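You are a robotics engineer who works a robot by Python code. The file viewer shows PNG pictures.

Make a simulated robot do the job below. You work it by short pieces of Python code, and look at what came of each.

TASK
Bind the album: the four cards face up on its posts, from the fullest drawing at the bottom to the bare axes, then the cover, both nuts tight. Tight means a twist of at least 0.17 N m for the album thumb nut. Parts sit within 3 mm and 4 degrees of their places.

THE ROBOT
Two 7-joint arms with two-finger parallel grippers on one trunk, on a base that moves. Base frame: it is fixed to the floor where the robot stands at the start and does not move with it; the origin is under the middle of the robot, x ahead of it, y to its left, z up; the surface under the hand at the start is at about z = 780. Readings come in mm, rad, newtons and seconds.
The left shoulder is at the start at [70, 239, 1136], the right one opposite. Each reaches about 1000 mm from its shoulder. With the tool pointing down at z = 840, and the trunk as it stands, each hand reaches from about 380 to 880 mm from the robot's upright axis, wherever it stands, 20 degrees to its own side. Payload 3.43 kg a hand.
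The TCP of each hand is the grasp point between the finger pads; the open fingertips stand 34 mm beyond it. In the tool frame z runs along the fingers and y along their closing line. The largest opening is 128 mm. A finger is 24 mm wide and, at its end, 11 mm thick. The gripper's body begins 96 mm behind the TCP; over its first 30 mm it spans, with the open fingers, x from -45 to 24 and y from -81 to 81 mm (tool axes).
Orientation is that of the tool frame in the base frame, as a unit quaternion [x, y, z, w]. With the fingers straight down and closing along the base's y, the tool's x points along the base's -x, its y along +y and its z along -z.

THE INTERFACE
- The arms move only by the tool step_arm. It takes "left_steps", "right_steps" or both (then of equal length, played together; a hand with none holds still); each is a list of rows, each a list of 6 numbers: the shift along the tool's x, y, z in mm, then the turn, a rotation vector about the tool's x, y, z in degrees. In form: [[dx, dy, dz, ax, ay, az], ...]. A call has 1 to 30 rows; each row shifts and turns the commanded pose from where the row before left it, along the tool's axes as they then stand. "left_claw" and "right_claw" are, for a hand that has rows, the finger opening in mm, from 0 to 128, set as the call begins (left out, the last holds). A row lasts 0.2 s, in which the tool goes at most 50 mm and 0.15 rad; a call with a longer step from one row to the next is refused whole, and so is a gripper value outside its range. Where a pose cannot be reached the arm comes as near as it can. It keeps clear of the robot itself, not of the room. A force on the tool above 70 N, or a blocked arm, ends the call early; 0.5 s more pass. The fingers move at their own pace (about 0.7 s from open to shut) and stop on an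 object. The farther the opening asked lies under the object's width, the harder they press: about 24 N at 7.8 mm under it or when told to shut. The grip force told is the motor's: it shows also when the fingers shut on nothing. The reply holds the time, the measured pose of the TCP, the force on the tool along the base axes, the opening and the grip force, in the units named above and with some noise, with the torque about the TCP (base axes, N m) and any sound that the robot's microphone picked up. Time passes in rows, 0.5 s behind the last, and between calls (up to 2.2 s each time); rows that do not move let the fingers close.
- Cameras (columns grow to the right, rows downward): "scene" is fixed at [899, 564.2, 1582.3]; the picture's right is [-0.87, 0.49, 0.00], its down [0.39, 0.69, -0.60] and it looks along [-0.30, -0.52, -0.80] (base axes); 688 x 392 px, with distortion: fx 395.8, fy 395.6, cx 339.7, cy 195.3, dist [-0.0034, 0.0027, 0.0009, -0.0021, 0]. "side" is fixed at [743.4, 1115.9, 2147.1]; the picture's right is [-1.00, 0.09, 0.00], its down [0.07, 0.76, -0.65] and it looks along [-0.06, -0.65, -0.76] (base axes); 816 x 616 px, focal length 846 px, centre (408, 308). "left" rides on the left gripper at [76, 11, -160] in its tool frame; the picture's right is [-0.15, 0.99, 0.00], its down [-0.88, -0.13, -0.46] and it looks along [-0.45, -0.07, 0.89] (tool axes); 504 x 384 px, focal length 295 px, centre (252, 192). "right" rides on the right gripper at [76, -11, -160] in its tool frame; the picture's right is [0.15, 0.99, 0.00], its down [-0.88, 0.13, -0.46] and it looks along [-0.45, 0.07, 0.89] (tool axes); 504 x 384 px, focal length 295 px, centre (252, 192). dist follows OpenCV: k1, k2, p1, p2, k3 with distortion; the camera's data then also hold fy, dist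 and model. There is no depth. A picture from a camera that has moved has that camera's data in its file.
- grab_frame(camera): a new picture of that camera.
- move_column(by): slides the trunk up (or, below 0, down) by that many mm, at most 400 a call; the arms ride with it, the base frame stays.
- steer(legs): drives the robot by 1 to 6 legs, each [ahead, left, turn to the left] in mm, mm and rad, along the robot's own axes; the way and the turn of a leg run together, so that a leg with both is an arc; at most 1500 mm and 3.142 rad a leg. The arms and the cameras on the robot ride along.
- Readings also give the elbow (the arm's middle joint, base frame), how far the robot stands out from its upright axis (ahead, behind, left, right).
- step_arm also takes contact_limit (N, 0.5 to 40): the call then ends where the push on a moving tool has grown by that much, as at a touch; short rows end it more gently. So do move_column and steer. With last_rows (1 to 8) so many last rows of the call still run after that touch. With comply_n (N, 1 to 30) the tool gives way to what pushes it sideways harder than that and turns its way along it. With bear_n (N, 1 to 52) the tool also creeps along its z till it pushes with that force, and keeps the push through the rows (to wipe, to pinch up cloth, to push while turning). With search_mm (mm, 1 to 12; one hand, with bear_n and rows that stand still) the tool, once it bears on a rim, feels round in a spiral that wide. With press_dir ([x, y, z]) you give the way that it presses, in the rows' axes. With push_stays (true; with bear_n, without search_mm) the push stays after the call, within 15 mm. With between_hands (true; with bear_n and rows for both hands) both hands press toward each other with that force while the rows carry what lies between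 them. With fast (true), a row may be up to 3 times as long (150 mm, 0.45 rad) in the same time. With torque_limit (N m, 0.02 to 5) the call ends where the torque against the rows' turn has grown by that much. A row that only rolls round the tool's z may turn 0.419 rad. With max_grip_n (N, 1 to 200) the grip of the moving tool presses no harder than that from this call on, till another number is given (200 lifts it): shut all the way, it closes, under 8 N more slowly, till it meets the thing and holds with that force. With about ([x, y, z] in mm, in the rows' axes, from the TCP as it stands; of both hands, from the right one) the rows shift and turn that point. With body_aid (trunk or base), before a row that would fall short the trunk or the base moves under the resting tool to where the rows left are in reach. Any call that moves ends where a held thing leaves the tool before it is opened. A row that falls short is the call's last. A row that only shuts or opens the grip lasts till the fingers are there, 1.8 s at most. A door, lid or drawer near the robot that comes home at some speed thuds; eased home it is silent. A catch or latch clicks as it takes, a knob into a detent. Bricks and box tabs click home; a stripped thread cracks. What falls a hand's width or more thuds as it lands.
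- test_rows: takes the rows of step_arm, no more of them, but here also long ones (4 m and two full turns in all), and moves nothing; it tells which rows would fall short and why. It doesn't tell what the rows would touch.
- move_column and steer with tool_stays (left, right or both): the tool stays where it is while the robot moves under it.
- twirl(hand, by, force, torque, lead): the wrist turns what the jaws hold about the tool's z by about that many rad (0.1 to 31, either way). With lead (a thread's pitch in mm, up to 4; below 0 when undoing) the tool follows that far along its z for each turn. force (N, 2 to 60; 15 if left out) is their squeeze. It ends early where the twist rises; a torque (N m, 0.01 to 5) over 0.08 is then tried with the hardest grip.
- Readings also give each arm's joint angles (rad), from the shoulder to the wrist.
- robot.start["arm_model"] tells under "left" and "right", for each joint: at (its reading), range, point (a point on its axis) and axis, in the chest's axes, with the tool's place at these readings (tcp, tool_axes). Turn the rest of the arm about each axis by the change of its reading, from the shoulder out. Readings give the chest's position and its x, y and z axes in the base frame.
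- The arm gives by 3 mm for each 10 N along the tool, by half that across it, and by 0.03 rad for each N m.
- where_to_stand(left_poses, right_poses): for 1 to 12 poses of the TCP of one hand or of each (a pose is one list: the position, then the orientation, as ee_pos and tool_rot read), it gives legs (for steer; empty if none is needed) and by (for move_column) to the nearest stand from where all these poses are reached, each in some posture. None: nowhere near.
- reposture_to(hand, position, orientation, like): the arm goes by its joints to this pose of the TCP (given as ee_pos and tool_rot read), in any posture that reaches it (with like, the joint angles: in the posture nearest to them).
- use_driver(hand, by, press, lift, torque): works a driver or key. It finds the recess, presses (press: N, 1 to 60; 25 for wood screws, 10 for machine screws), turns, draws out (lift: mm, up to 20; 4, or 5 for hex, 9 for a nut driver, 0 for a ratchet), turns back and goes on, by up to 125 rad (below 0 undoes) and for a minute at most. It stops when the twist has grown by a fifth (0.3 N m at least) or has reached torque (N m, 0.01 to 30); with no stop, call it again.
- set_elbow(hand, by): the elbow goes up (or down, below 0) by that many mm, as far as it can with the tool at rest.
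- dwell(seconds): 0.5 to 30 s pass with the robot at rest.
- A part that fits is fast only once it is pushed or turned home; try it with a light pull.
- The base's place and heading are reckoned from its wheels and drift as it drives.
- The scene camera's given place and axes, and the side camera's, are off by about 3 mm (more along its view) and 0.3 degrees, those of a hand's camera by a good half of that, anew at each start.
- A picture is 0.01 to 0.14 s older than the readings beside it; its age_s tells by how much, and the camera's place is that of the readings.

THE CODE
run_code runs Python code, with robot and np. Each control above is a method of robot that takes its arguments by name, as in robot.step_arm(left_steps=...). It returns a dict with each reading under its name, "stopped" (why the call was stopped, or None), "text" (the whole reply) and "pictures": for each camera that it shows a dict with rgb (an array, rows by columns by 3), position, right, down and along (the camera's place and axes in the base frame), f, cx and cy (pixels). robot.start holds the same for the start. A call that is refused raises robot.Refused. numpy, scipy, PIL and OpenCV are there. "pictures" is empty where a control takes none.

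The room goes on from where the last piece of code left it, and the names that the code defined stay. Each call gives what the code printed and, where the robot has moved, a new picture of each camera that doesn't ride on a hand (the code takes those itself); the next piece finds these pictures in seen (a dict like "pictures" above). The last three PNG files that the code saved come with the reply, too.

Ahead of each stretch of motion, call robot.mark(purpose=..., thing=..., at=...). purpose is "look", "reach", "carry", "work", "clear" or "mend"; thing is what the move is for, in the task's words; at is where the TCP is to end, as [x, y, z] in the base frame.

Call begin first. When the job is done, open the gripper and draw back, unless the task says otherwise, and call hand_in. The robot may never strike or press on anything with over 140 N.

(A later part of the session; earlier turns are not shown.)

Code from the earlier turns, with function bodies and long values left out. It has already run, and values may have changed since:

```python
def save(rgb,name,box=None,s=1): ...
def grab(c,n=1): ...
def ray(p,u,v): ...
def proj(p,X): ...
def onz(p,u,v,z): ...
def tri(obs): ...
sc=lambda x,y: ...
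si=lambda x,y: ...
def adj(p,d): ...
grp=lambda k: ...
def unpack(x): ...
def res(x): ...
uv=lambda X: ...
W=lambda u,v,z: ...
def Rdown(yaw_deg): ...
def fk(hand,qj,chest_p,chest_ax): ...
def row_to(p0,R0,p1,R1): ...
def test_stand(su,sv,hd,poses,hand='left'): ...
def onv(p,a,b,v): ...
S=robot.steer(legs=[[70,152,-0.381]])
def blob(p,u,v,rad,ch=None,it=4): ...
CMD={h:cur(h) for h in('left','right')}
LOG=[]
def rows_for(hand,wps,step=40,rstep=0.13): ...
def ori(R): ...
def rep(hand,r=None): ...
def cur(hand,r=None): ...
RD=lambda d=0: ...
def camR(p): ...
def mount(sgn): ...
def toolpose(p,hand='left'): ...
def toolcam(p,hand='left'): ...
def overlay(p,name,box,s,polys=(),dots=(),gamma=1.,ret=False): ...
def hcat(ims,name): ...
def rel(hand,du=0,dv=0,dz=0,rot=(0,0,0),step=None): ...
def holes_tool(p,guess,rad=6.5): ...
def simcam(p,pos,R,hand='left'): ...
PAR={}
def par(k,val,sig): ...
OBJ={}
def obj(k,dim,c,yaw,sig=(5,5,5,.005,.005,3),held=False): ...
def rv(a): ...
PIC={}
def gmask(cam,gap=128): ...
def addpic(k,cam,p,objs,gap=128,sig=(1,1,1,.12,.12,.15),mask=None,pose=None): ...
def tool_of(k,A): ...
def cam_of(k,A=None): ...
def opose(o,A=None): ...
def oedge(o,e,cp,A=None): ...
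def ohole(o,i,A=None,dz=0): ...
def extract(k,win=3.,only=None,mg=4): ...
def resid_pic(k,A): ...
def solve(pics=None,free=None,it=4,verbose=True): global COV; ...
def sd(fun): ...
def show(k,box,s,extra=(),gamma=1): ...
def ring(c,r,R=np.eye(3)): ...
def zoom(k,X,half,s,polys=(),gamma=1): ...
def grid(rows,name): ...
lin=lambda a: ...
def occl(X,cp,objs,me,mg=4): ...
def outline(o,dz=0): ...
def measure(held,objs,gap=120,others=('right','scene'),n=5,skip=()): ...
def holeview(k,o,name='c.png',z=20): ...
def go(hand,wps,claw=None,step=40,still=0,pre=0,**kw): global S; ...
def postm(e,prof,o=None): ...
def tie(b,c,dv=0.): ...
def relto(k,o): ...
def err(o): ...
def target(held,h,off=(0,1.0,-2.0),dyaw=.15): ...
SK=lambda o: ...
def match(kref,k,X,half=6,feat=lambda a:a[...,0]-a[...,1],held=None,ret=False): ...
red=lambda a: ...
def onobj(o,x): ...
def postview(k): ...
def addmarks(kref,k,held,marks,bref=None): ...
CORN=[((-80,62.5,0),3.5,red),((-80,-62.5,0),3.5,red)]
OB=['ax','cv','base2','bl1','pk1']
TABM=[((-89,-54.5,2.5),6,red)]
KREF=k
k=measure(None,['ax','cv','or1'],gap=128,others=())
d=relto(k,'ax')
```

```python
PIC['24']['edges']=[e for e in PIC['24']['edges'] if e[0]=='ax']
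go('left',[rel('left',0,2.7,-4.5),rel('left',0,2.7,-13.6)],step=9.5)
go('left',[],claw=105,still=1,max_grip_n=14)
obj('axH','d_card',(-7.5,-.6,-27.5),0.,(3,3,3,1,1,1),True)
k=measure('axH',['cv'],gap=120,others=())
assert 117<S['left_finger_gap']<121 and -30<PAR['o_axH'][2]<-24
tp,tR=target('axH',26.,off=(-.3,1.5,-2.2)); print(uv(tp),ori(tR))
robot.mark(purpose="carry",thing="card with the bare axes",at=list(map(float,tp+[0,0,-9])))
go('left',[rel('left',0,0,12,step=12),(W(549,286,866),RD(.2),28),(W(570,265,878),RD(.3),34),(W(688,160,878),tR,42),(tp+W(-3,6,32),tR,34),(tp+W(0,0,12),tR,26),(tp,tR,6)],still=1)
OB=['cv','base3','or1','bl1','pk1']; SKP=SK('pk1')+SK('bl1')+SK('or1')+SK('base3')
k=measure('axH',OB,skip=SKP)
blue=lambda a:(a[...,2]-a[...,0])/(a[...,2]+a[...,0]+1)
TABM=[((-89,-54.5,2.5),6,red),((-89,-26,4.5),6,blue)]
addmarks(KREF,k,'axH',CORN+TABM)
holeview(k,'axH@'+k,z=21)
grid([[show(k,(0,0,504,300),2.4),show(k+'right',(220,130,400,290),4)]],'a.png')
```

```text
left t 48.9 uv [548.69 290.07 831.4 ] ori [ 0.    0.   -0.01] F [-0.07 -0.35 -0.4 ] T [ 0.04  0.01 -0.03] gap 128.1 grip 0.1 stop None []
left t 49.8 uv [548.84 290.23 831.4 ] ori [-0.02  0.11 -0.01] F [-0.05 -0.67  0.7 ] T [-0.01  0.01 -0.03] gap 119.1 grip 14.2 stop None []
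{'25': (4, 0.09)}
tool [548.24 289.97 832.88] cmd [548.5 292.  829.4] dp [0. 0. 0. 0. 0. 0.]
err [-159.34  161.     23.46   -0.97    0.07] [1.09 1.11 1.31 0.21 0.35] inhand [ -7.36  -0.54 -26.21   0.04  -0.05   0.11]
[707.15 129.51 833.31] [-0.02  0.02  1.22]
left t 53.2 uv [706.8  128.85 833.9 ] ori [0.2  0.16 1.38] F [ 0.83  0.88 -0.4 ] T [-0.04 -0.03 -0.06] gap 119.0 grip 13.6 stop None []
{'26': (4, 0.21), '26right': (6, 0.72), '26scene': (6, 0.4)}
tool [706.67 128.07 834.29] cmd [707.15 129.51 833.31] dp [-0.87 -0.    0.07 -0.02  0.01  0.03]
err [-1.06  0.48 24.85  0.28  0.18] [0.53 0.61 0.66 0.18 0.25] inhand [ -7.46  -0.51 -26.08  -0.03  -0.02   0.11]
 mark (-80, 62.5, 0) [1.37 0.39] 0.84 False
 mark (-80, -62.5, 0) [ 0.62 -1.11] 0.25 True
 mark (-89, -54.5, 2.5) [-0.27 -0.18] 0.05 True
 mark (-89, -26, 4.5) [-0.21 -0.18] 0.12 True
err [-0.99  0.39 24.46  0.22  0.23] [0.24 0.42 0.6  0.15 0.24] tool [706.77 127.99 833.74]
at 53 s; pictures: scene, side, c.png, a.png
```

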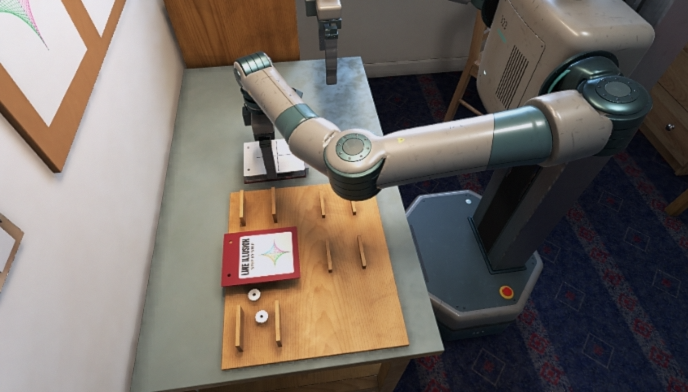

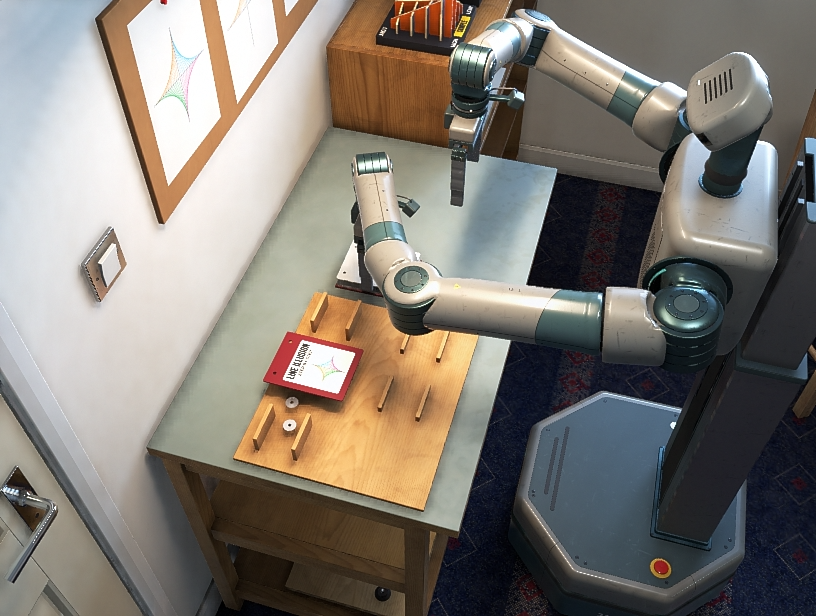

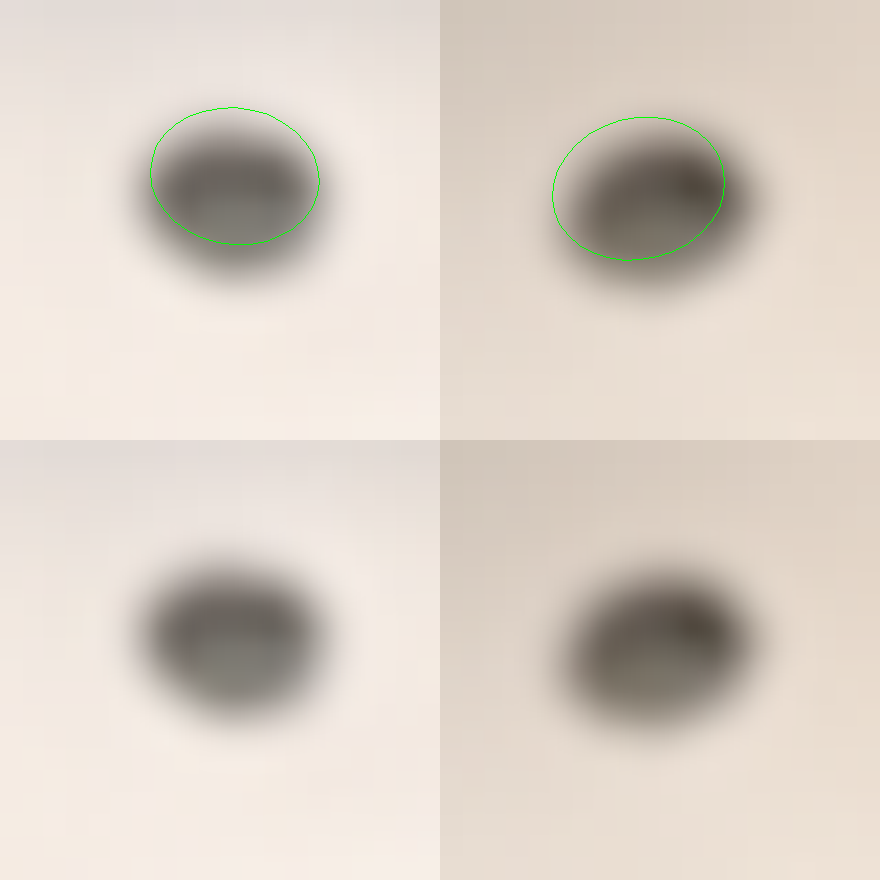

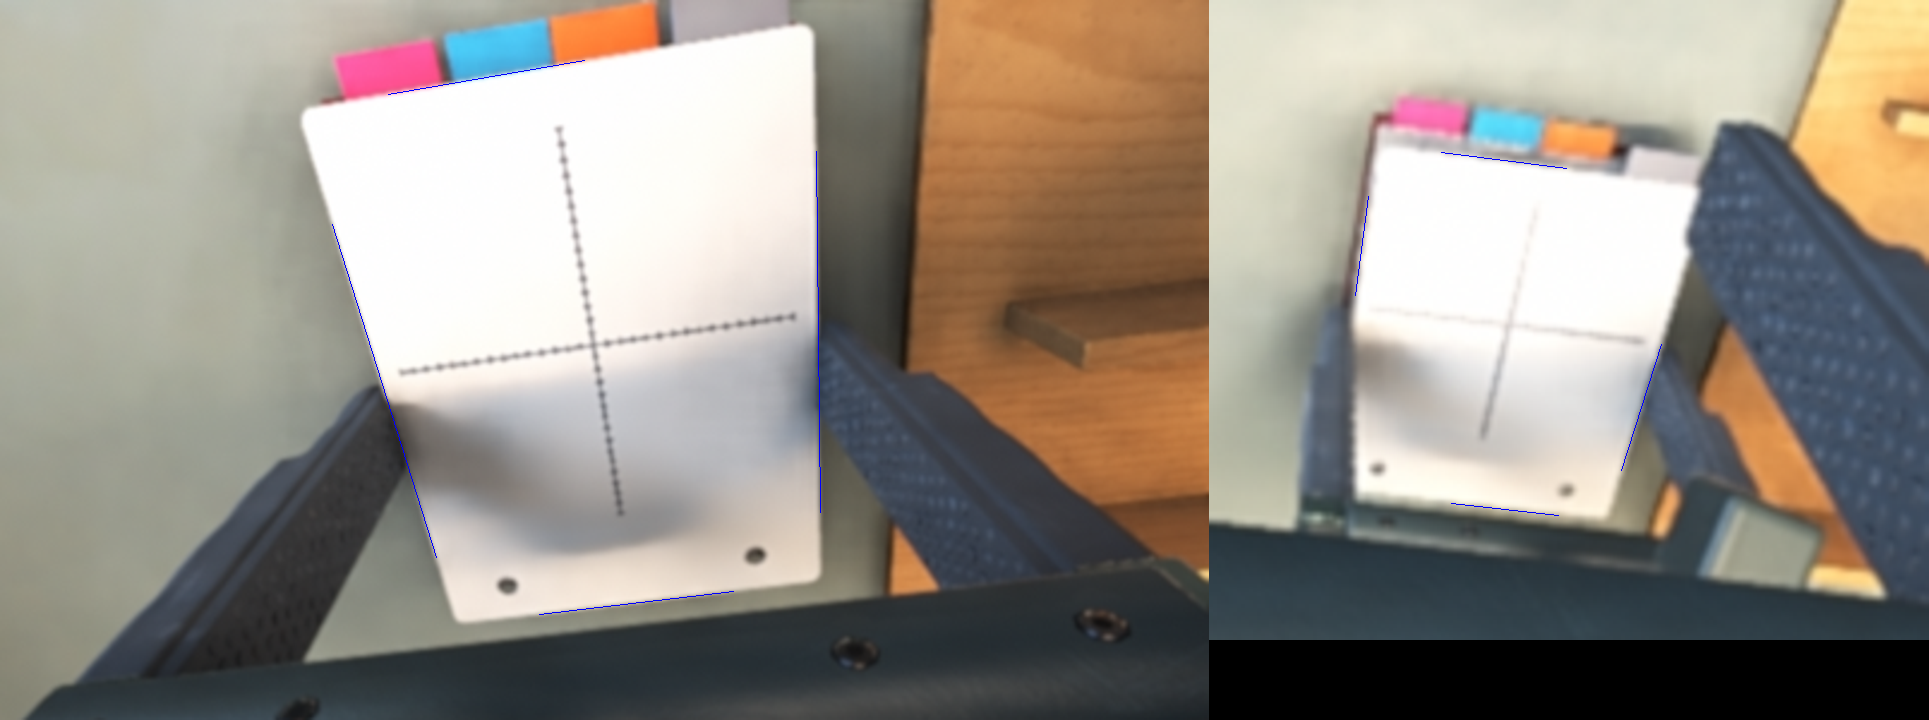

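```python
def go(hand,wps,claw=None,step=40,still=0,pre=0,**kw):
    global S
    p0=CMD[hand][0] if len(wps)<2 else wps[-2][0]
    rows,end=rows_for(hand,wps,step); rows=[[0.]*6]*pre+rows+[[0.]*6]*still
    a={hand+'_steps':rows}
    if claw is not None: a[hand+'_claw']=claw
    S=robot.step_arm(**a,**kw)
    if S['stopped'] is None: CMD[hand]=end
    elif len(wps) in(1,2) and np.linalg.norm(end[0]-p0)>1:
        d=end[0]-p0; CMD[hand]=(p0+d*np.clip((cur(hand)[0]-p0)@d/(d@d),0,1),end[1])
    else: CMD[hand]=cur(hand)
    LOG.append((hand,end,S)); rep(hand); return S
go('left',[rel('left',.6,-.25,-.5,(0,0,-.15)),rel('left',.6,-.25,-6,(0,0,-.15))],step=1.4,contact_limit=2.5)
k=measure('axH',OB,skip=SKP)
addmarks(KREF,k,'axH',TABM)
holeview(k,'axH@'+k,z=21)
```

```text
left t 54.6 uv [706.78 128.09 829.4 ] ori [0.32 0.18 1.38] F [-0.19 -0.07 -0.7 ] T [ 0.03 -0.02 -0.02] gap 119.0 grip 13.6 stop None []
{'27': (4, 0.19), '27right': (6, 0.52), '27scene': (6, 0.37)}
tool [707.24 128.24 829.32] cmd [707.75 129.26 827.31] dp [ 0.71 -0.2  -1.26 -0.02 -0.04 -0.05]
err [-0.46  0.74 19.65  0.28  0.22] [0.5  0.58 0.65 0.17 0.21] inhand [ -7.44  -0.55 -26.28  -0.06  -0.04   0.1 ]
 mark (-89, -54.5, 2.5) [0.05 0.48] 0.05 True
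 mark (-89, -26, 4.5) [0.07 0.55] 0.1 True
err [-0.56  0.35 19.45  0.33  0.22] [0.22 0.41 0.59 0.14 0.21] tool [707.15 127.92 829.17]
at 55 s; pictures: scene, side, c.png
```

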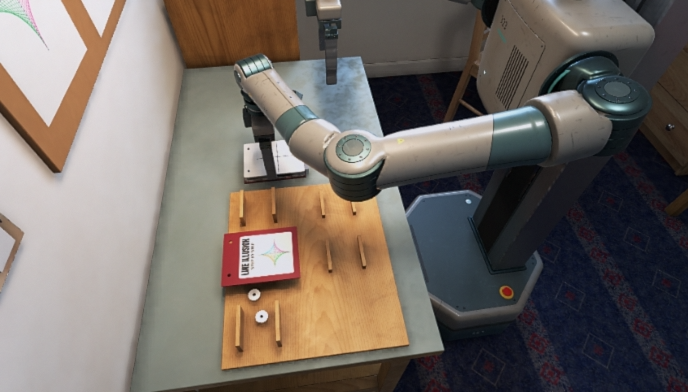

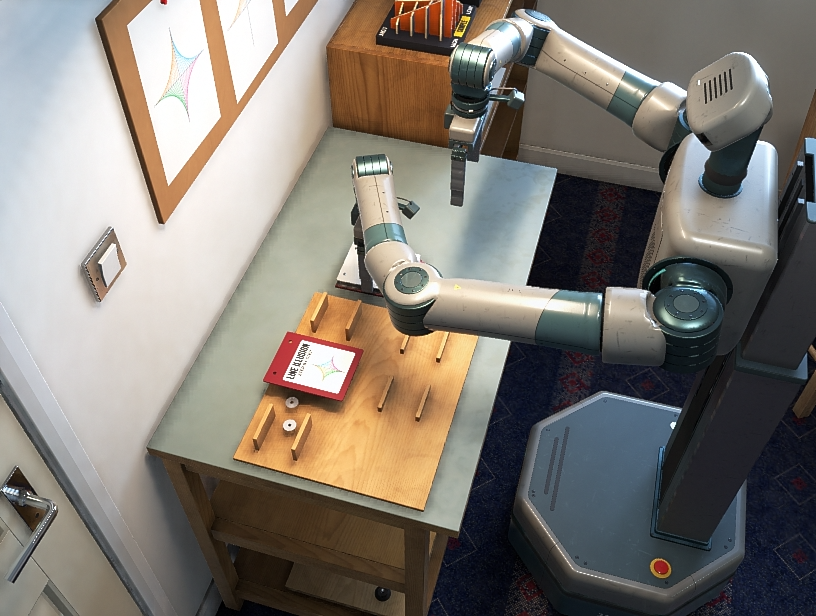

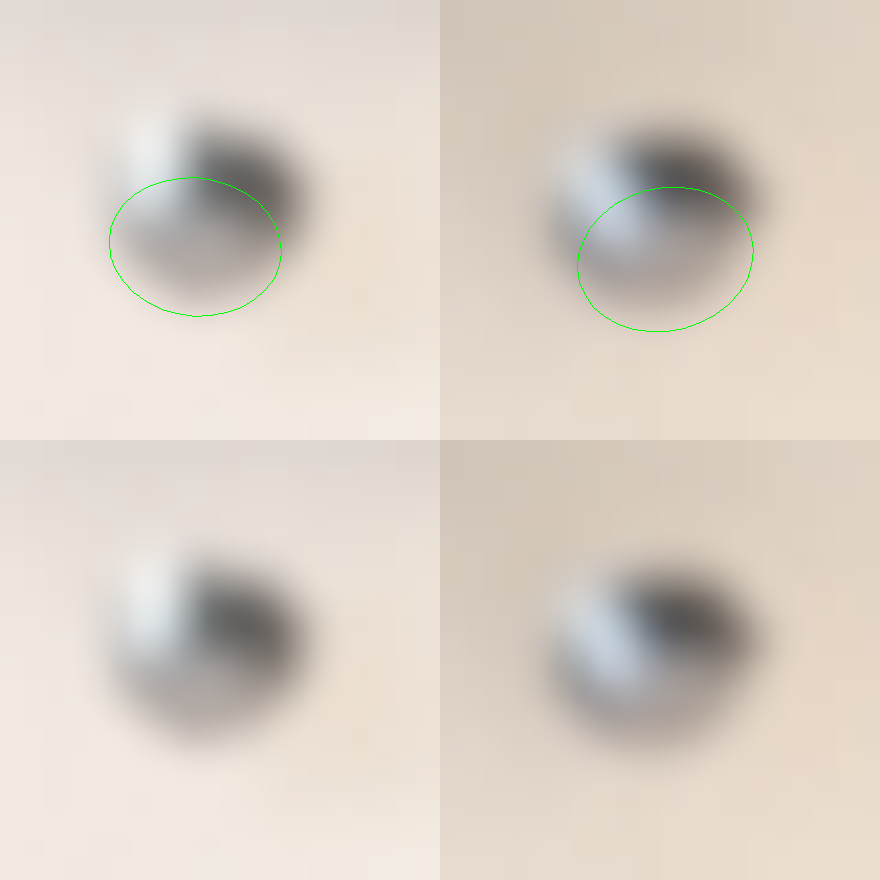

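```python
go('left',[rel('left',.2,-.2,-4.)],step=2.1,contact_limit=3)
robot.mark(purpose="clear",thing="card with the bare axes",at=list(map(float,W(710,135,873))))
go('left',[rel('left',0,0,14,step=14),rel('left',1,6,49,step=40)],claw=128,pre=2)
obj('ax1','d_card',PAR['o_or1'][:3]+[0,0,2],PAR['o_or1'][5],(3,3,3,.5,.5,2))
k=measure(None,['cv','ax1'],gap=128,others=('right','scene','side'))
OBJ['base4']=OBJ['base3']; par('o_base4',PAR['o_base3'],(.8,.8,.05,.005,.005,.25)); BASE='base4'
addmarks(KREF,k,None,CORN[1:]+TABM,'base3'); KREF=k
print(PAR['o_base4'],PAR['o_ax1'],err('ax1'),PAR['o_cv'])
show(k,(0,0,504,300),3).save('a.png'); postview(k)
```

```text
left t 55.5 uv [707.52 127.85 825.  ] ori [0.32 0.18 1.38] F [ 0.76 -0.55 -0.1 ] T [-0.01 -0.02  0.02] gap 119.0 grip 13.9 stop None []
left t 57.1 uv [709.   135.14 874.9 ] ori [-0.16  0.2   1.02] F [-0.26  0.11  0.2 ] T [-0.01 -0.03  0.03] gap 127.8 grip 0.0 stop None []
{'28': (4, 0.6), '28right': (6, 1.19), '28scene': (6, 0.39), '28side': (6, 0.57)}
tool [708.57 134.66 875.44] cmd [708.95 135.06 872.31] dp [ 0.8   0.16 -0.39  0.01 -0.05 -0.02]
 mark (-80, -62.5, 0) [-0.34  0.06] 0.13 True
 mark (-89, -54.5, 2.5) [-0.12  0.12] 0.02 True
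 mark (-89, -26, 4.5) [-0.03  0.17] 0.03 True
[700.1  127.21 783.34  -0.    -0.     1.03] [699.97 127.27 792.5   -0.09   0.06   1.31] [-0.29  0.37  9.08  0.28 -0.09] [729.92 433.03 829.39  -0.    -0.     0.19]
at 57 s; pictures: scene, side, a.png, b.png
```

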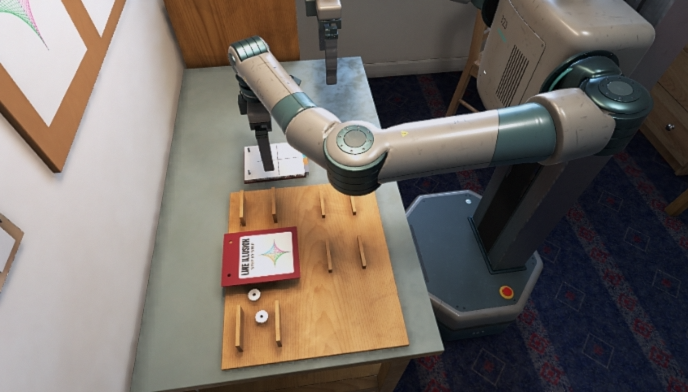

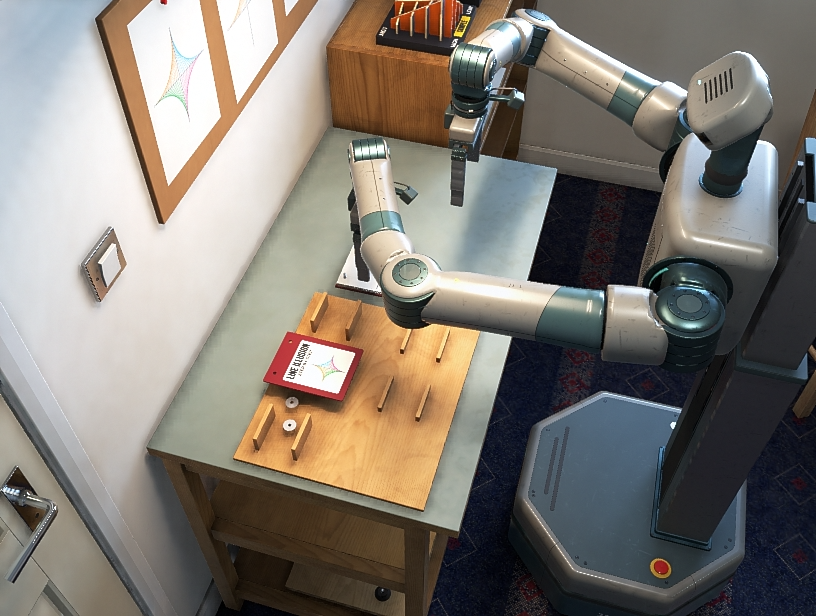

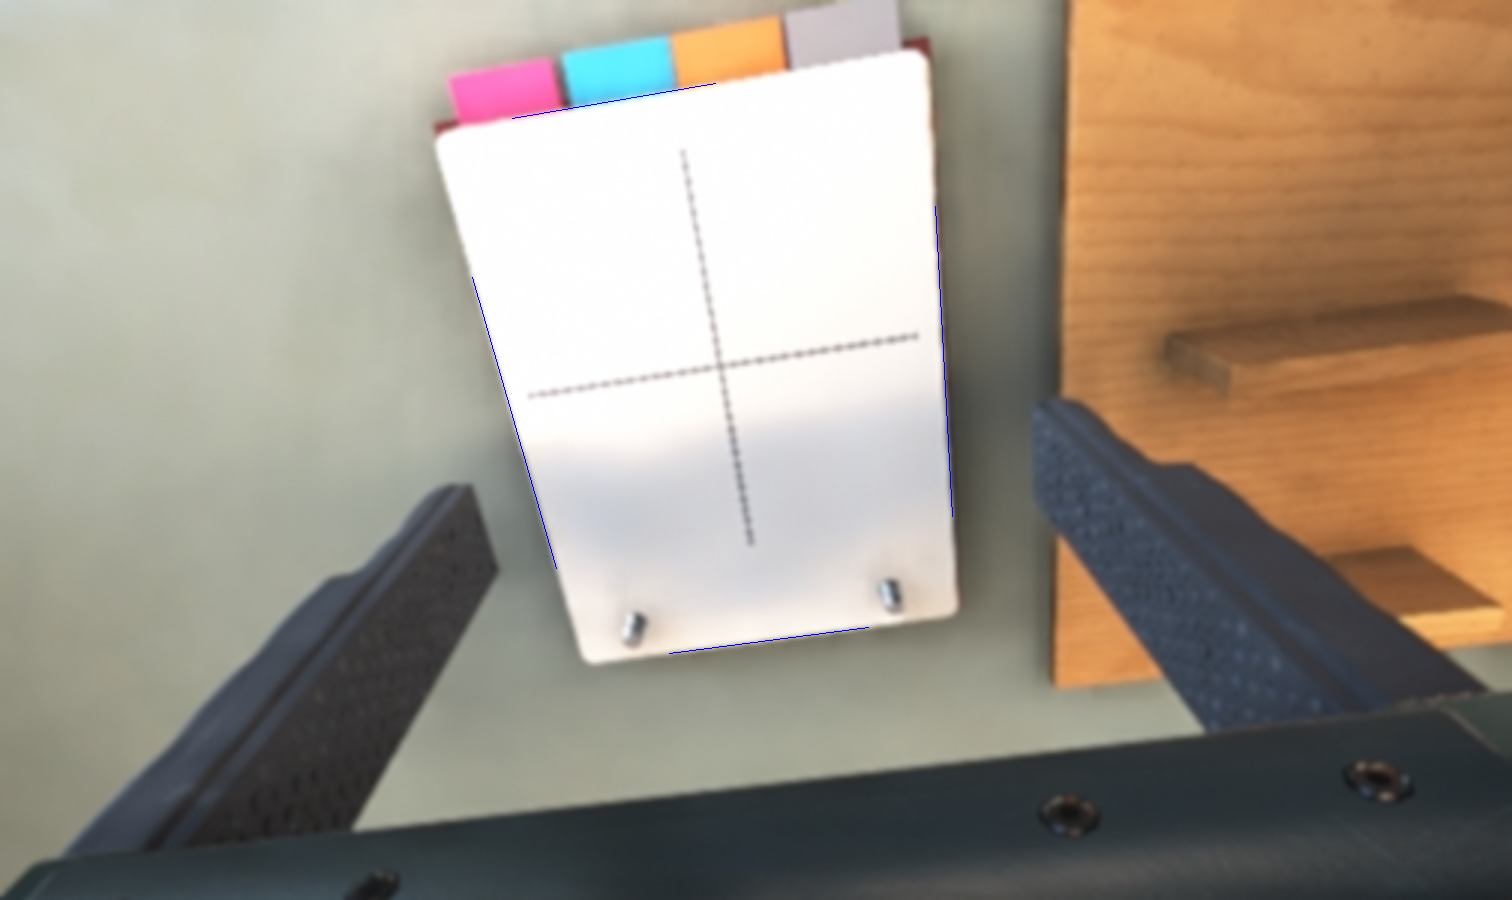

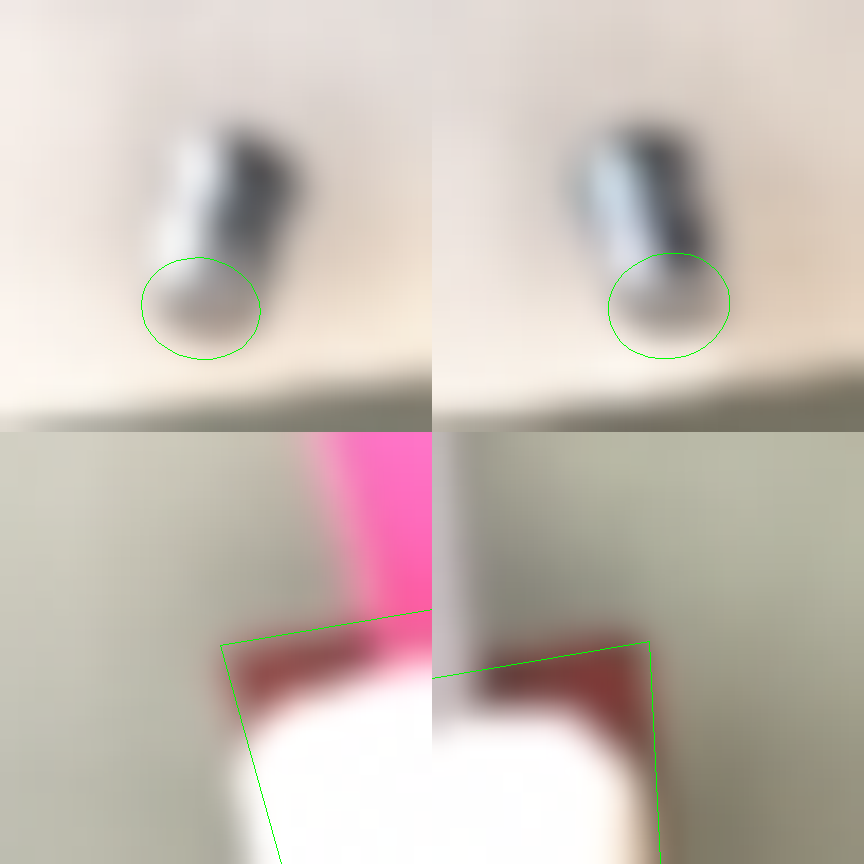

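```python
robot.mark(purpose="reach",thing="cover",at=list(map(float,W(738,433.6,857))))
go('left',[(W(713,168,881),RD(1.),36),(W(736,415,882),RD(.3),44),(W(739,434,877),RD(.2),22),(W(739,435,866),RD(.2),11)],still=1)
k=measure(None,['cv','ax1'],gap=128,others=())
d=relto(k,'cv'); print(d)
show(k,(0,0,504,300),3).save('a.png')
hcat([show(k,(120,140,200,230),10,gamma=.6),show(k,(310,115,390,205),10,gamma=.6)],'b.png')
```

```text
left t 60.2 uv [738.1  435.51 868.1 ] ori [-0.11 -0.02  0.21] F [-0.39  0.7  -0.2 ] T [ 0.03  0.01 -0.01] gap 127.8 grip 0.1 stop None []
{'29': (4, 0.29)}
tool [738.02 433.94 867.36] cmd [739. 435. 866.] dp [-0.52 -0.12  0.02  0.01 -0.05  0.07]
[ -8.22  -0.77 -37.94   0.12   0.22  -0.18]
at 60 s; pictures: scene, side, a.png, b.png
```

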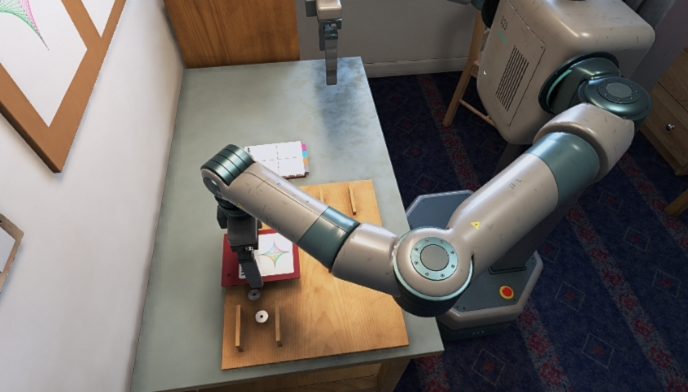

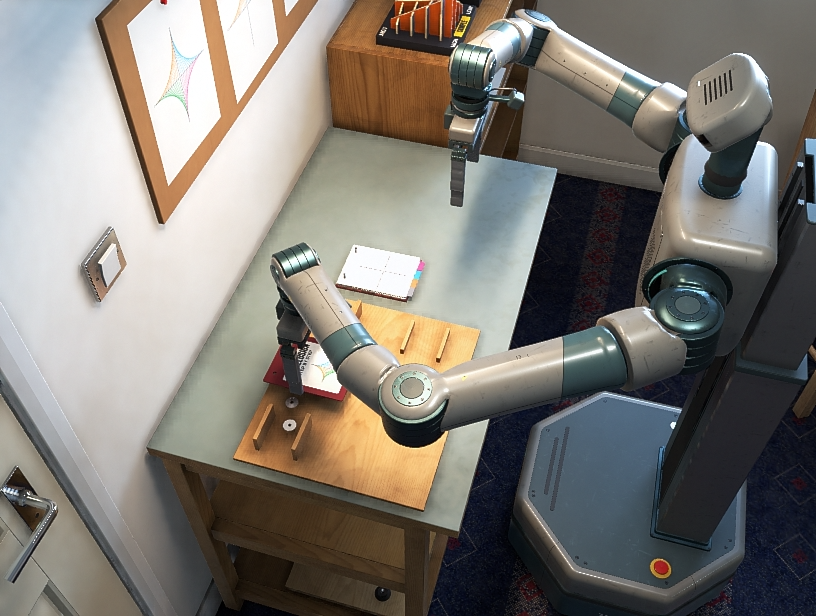

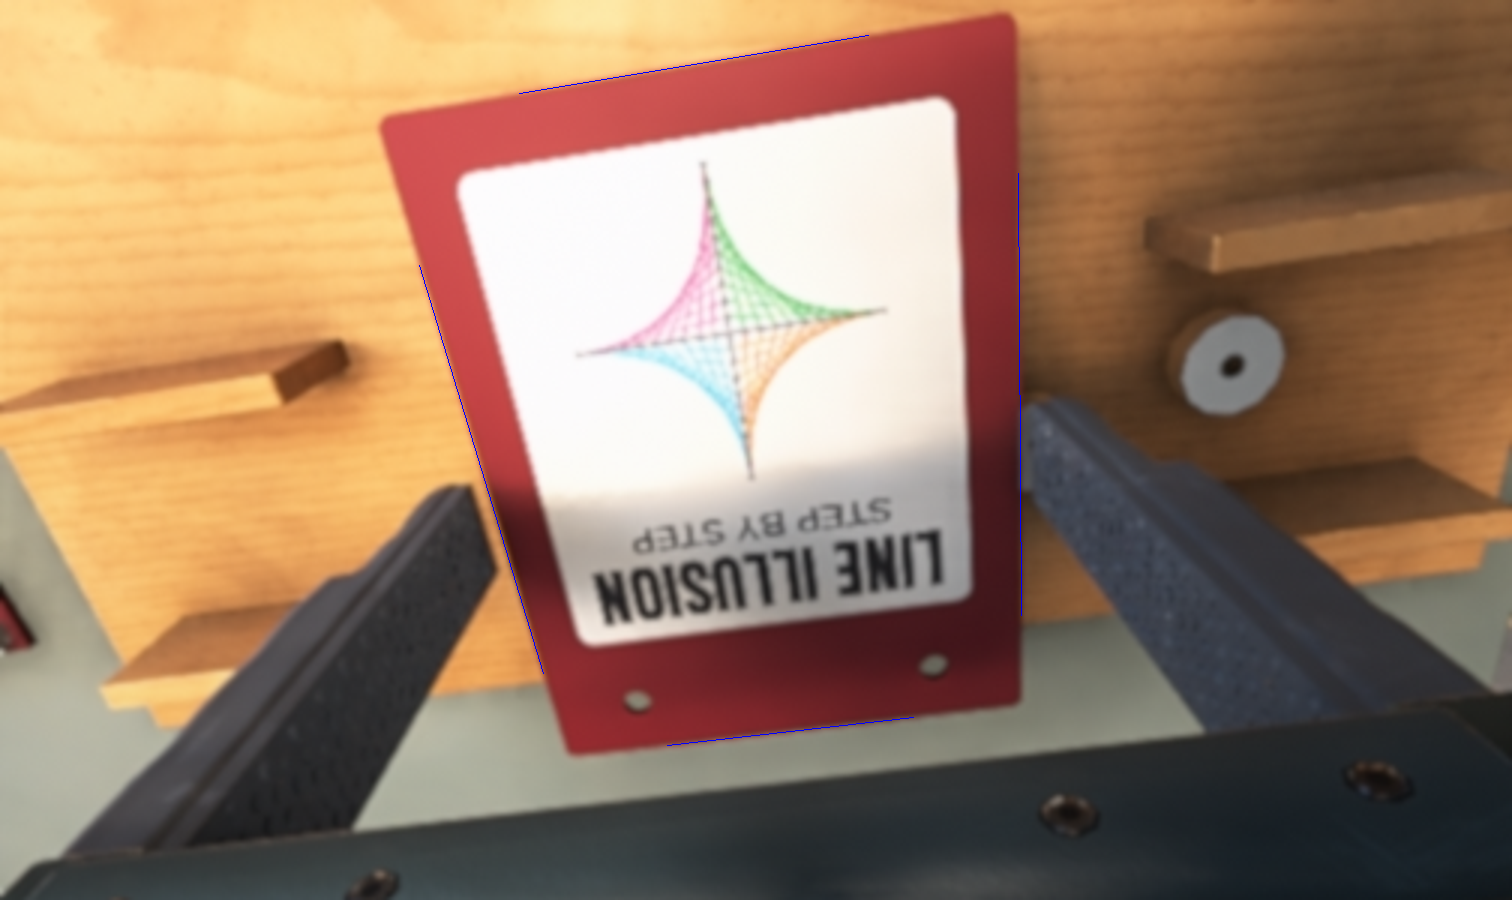

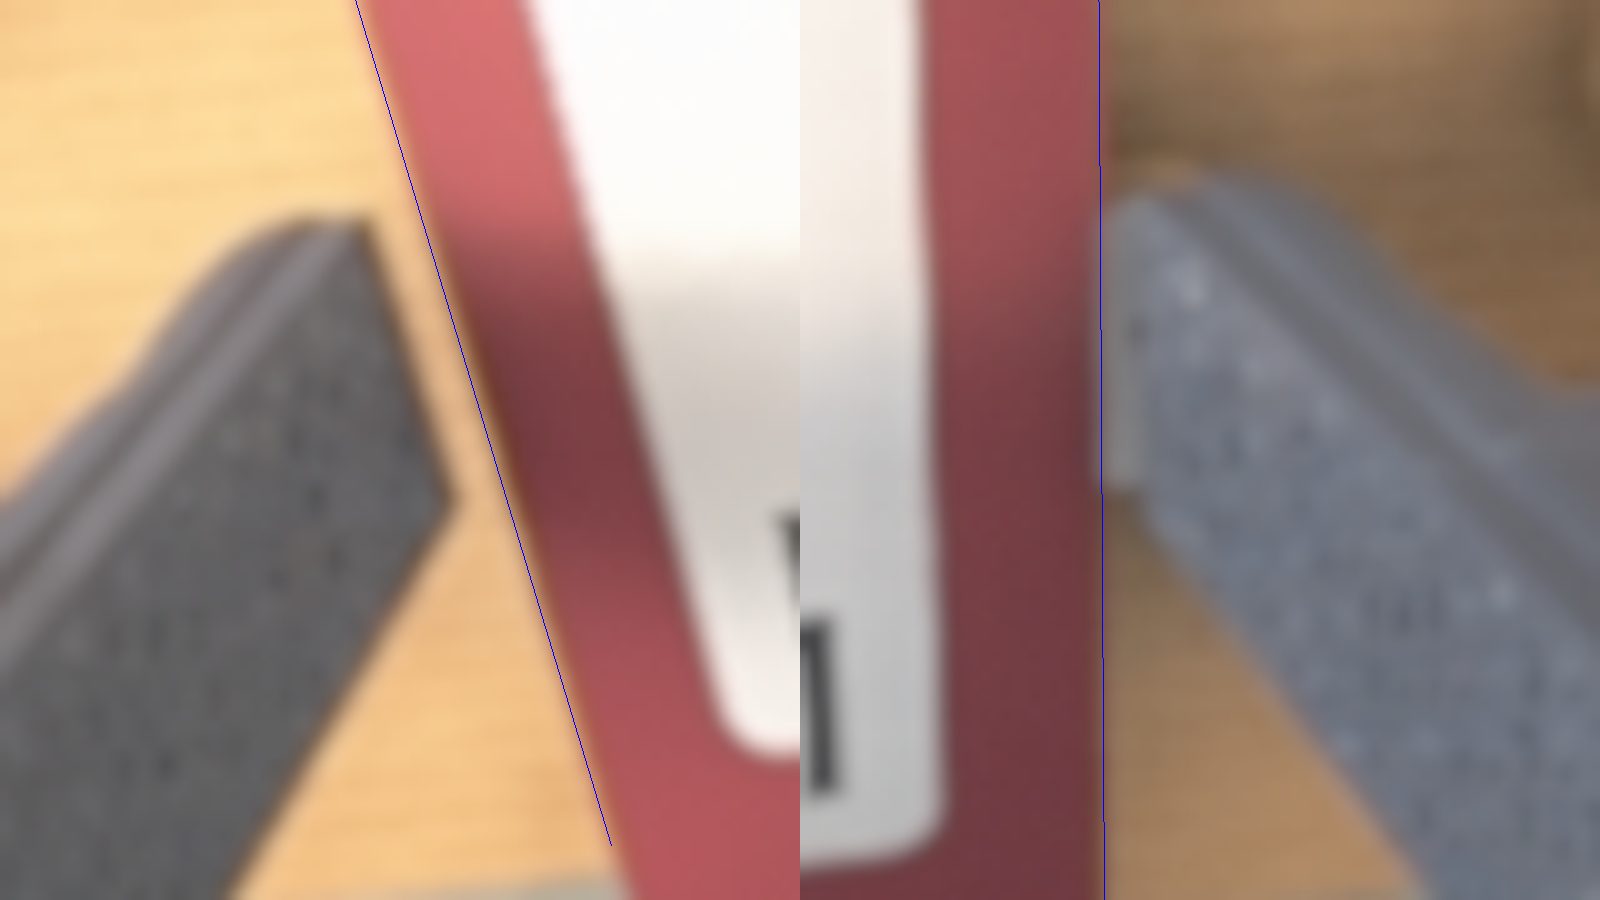

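```python
KNUT=k
go('left',[rel('left',0,0,-10.3)],step=3.5,contact_limit=2.5)
assert S['stopped'] is None
obj('cvT','d_cov',(-8.2,-.6,-27.5),0.,(3,3,3,3,3,1),True)
k=measure('cvT',[],gap=128,others=())
assert abs(PAR['o_cvT'][3])<1.2 and PAR['o_cvT'][2]>-30
go('left',[],claw=110,still=1,max_grip_n=16)
obj('cvH','d_cov',(-8.2,-.6,-27.5),0.,(3,3,3,1,1,1),True)
k=measure('cvH',[],gap=125,others=())
show(k,(0,0,504,300),3).save('a.png')
```

```text
left t 61.3 uv [739.83 433.62 858.  ] ori [-0.11 -0.02  0.21] F [-0.76  0.02  1.  ] T [ 0.02 -0.01 -0.04] gap 127.8 grip 0.0 stop None []
{'30': (4, 0.08)}
tool [738.41 434.76 859.36] cmd [739.  435.  855.7] dp [ 0.  0.  0.  0. -0. -0.]
err [ 29.1  306.35  47.16  -0.85   0.12] [1.11 1.19 1.31 0.25 0.35] inhand [ -9.29  -0.17 -28.63   0.13   0.31  -0.16]
left t 61.9 uv [739.67 433.23 857.9 ] ori [0.   0.   0.21] F [-0.06 -0.13  0.3 ] T [ 0.06 -0.06 -0.02] gap 125.2 grip 14.0 stop None []
{'31': (4, 0.04)}
tool [738.4  434.38 859.25] cmd [739.  435.  855.7] dp [ 0.  0.  0.  0.  0. -0.]
err [ 29.15 305.69  47.28  -0.83  -0.  ] [1.11 1.19 1.3  0.25 0.33] inhand [ -9.21  -0.5  -28.41  -0.04   0.29  -0.16]
at 62 s; pictures: scene, side, a.png
```

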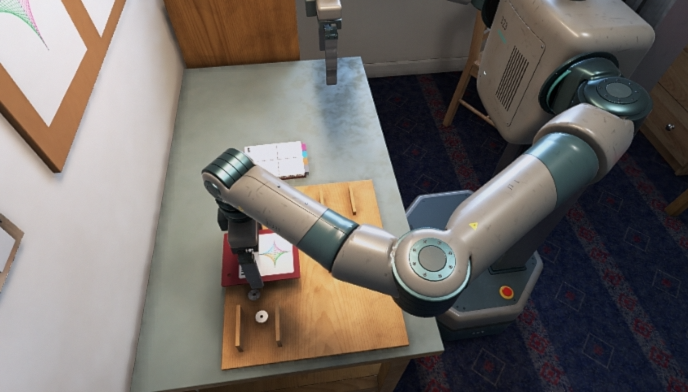

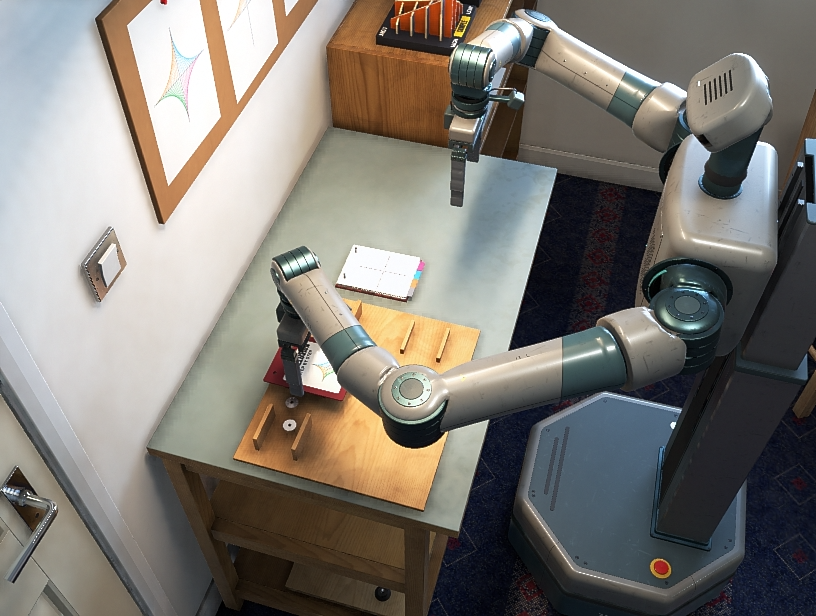

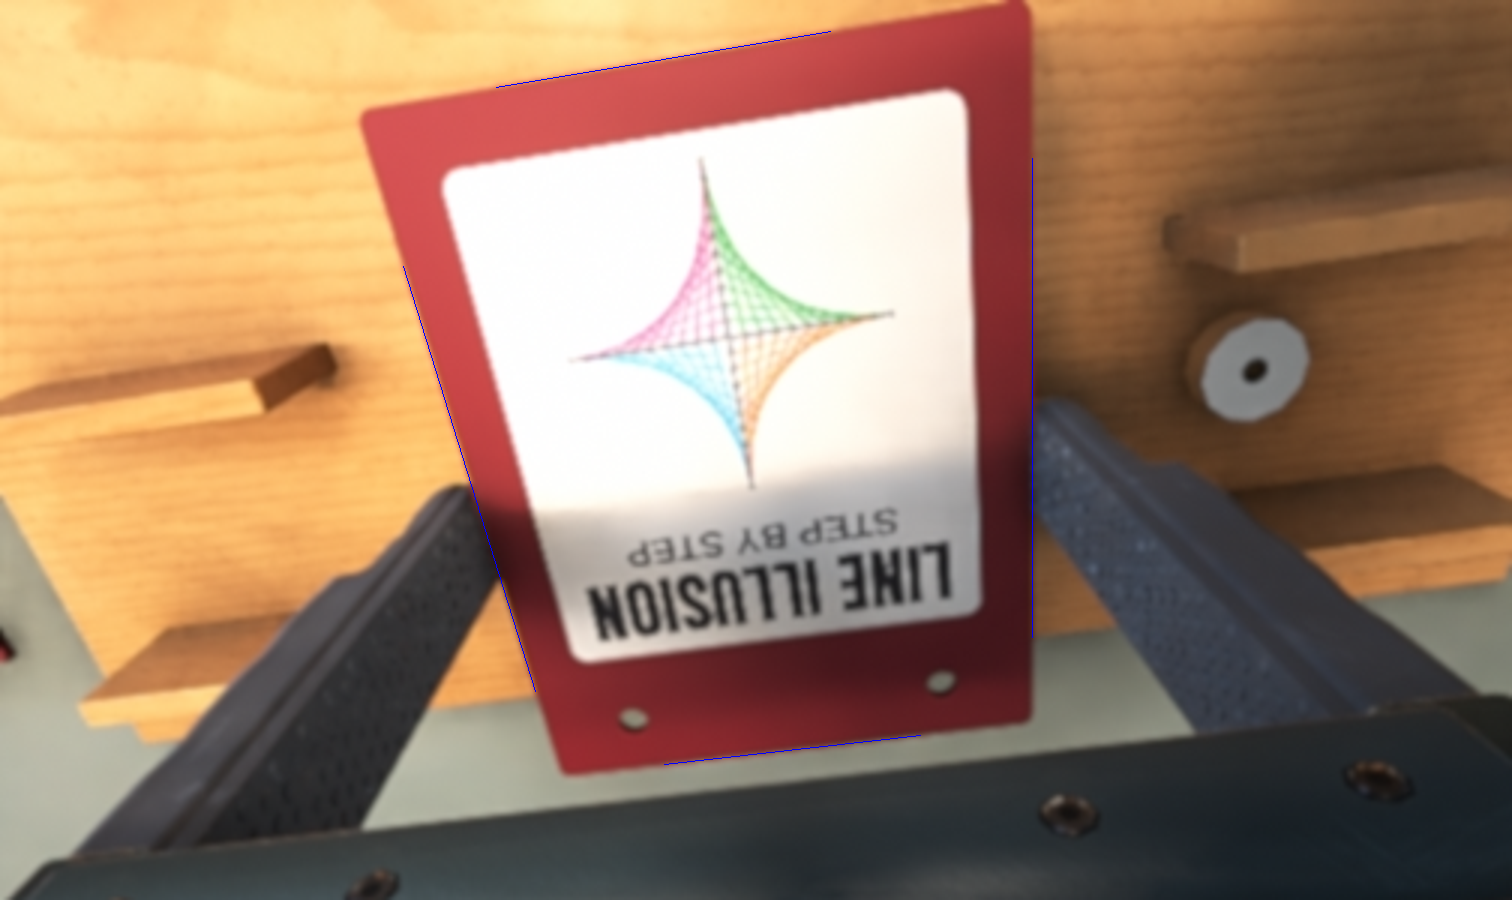

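```python
tp,tR=target('cvH',27.,off=(.8,1.6,-1.8)); print(uv(tp),ori(tR))
robot.mark(purpose="carry",thing="cover",at=list(map(float,tp+[0,0,-11])))
go('left',[rel('left',0,0,10,step=10),(W(738,430,879),RD(.2),20),(W(735,400,884),RD(.3),32),(W(714,158,880),tR,42),(tp+W(1,5,28),tR,34),(tp+W(0,0,12),tR,26),(tp,tR,6)],still=1)
obj('cvG','d_cov',PAR['o_cvH'][:3],PAR['o_cvH'][5],(3,3,3,1,1,1),True)
OB=['base4','ax1','or1','bl1','pk1']; SKP=sum([SK(o) for o in OB],[])
k=measure('cvG',OB,gap=125,skip=SKP,others=('scene',))
addmarks(KREF,k,'cvG',TABM)
o='cvG@'+k
grid([[zoom(k,ohole(o,i),10,22,m,gamma=.7) for i in(0,1)] for m in(postm(65,[(21,2.6)])+[ring(ohole(o,i,dz=dz),3.4) for i in(0,1) for dz in(0,-3)],[])],'c.png')
show(k,(0,0,504,300),3).save('a.png')
```

```text
[710.04 129.49 837.14] [ 0.02 -0.14  1.34]
left t 65.1 uv [709.26 124.89 839.5 ] ori [-0.07 -0.25  1.38] F [ 0.02 -0.32  0.  ] T [-0.    0.01  0.02] gap 125.2 grip 14.6 stop None []
{'32': (4, 0.17), '32scene': (2, 0.69)}
tool [709.47 125.36 839.61] cmd [710.04 129.49 837.14] dp [-0.15  0.51 -0.48 -0.   -0.02 -0.04]
err [ 0.36 -2.3  27.72  0.24 -0.08] [0.87 1.07 1.08 0.24 0.33] inhand [ -9.2   -0.5  -28.74  -0.1    0.17  -0.15]
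 mark (-89, -54.5, 2.5) [-0.47 -0.28] 0.05 True
 mark (-89, -26, 4.5) [-0.53 -0.34] 0.08 True
err [ 0.89 -2.1  27.6   0.2  -0.11] [0.26 0.55 0.88 0.19 0.32] tool [709.84 125.6  839.55]
at 65 s; pictures: scene, side, c.png, a.png
```

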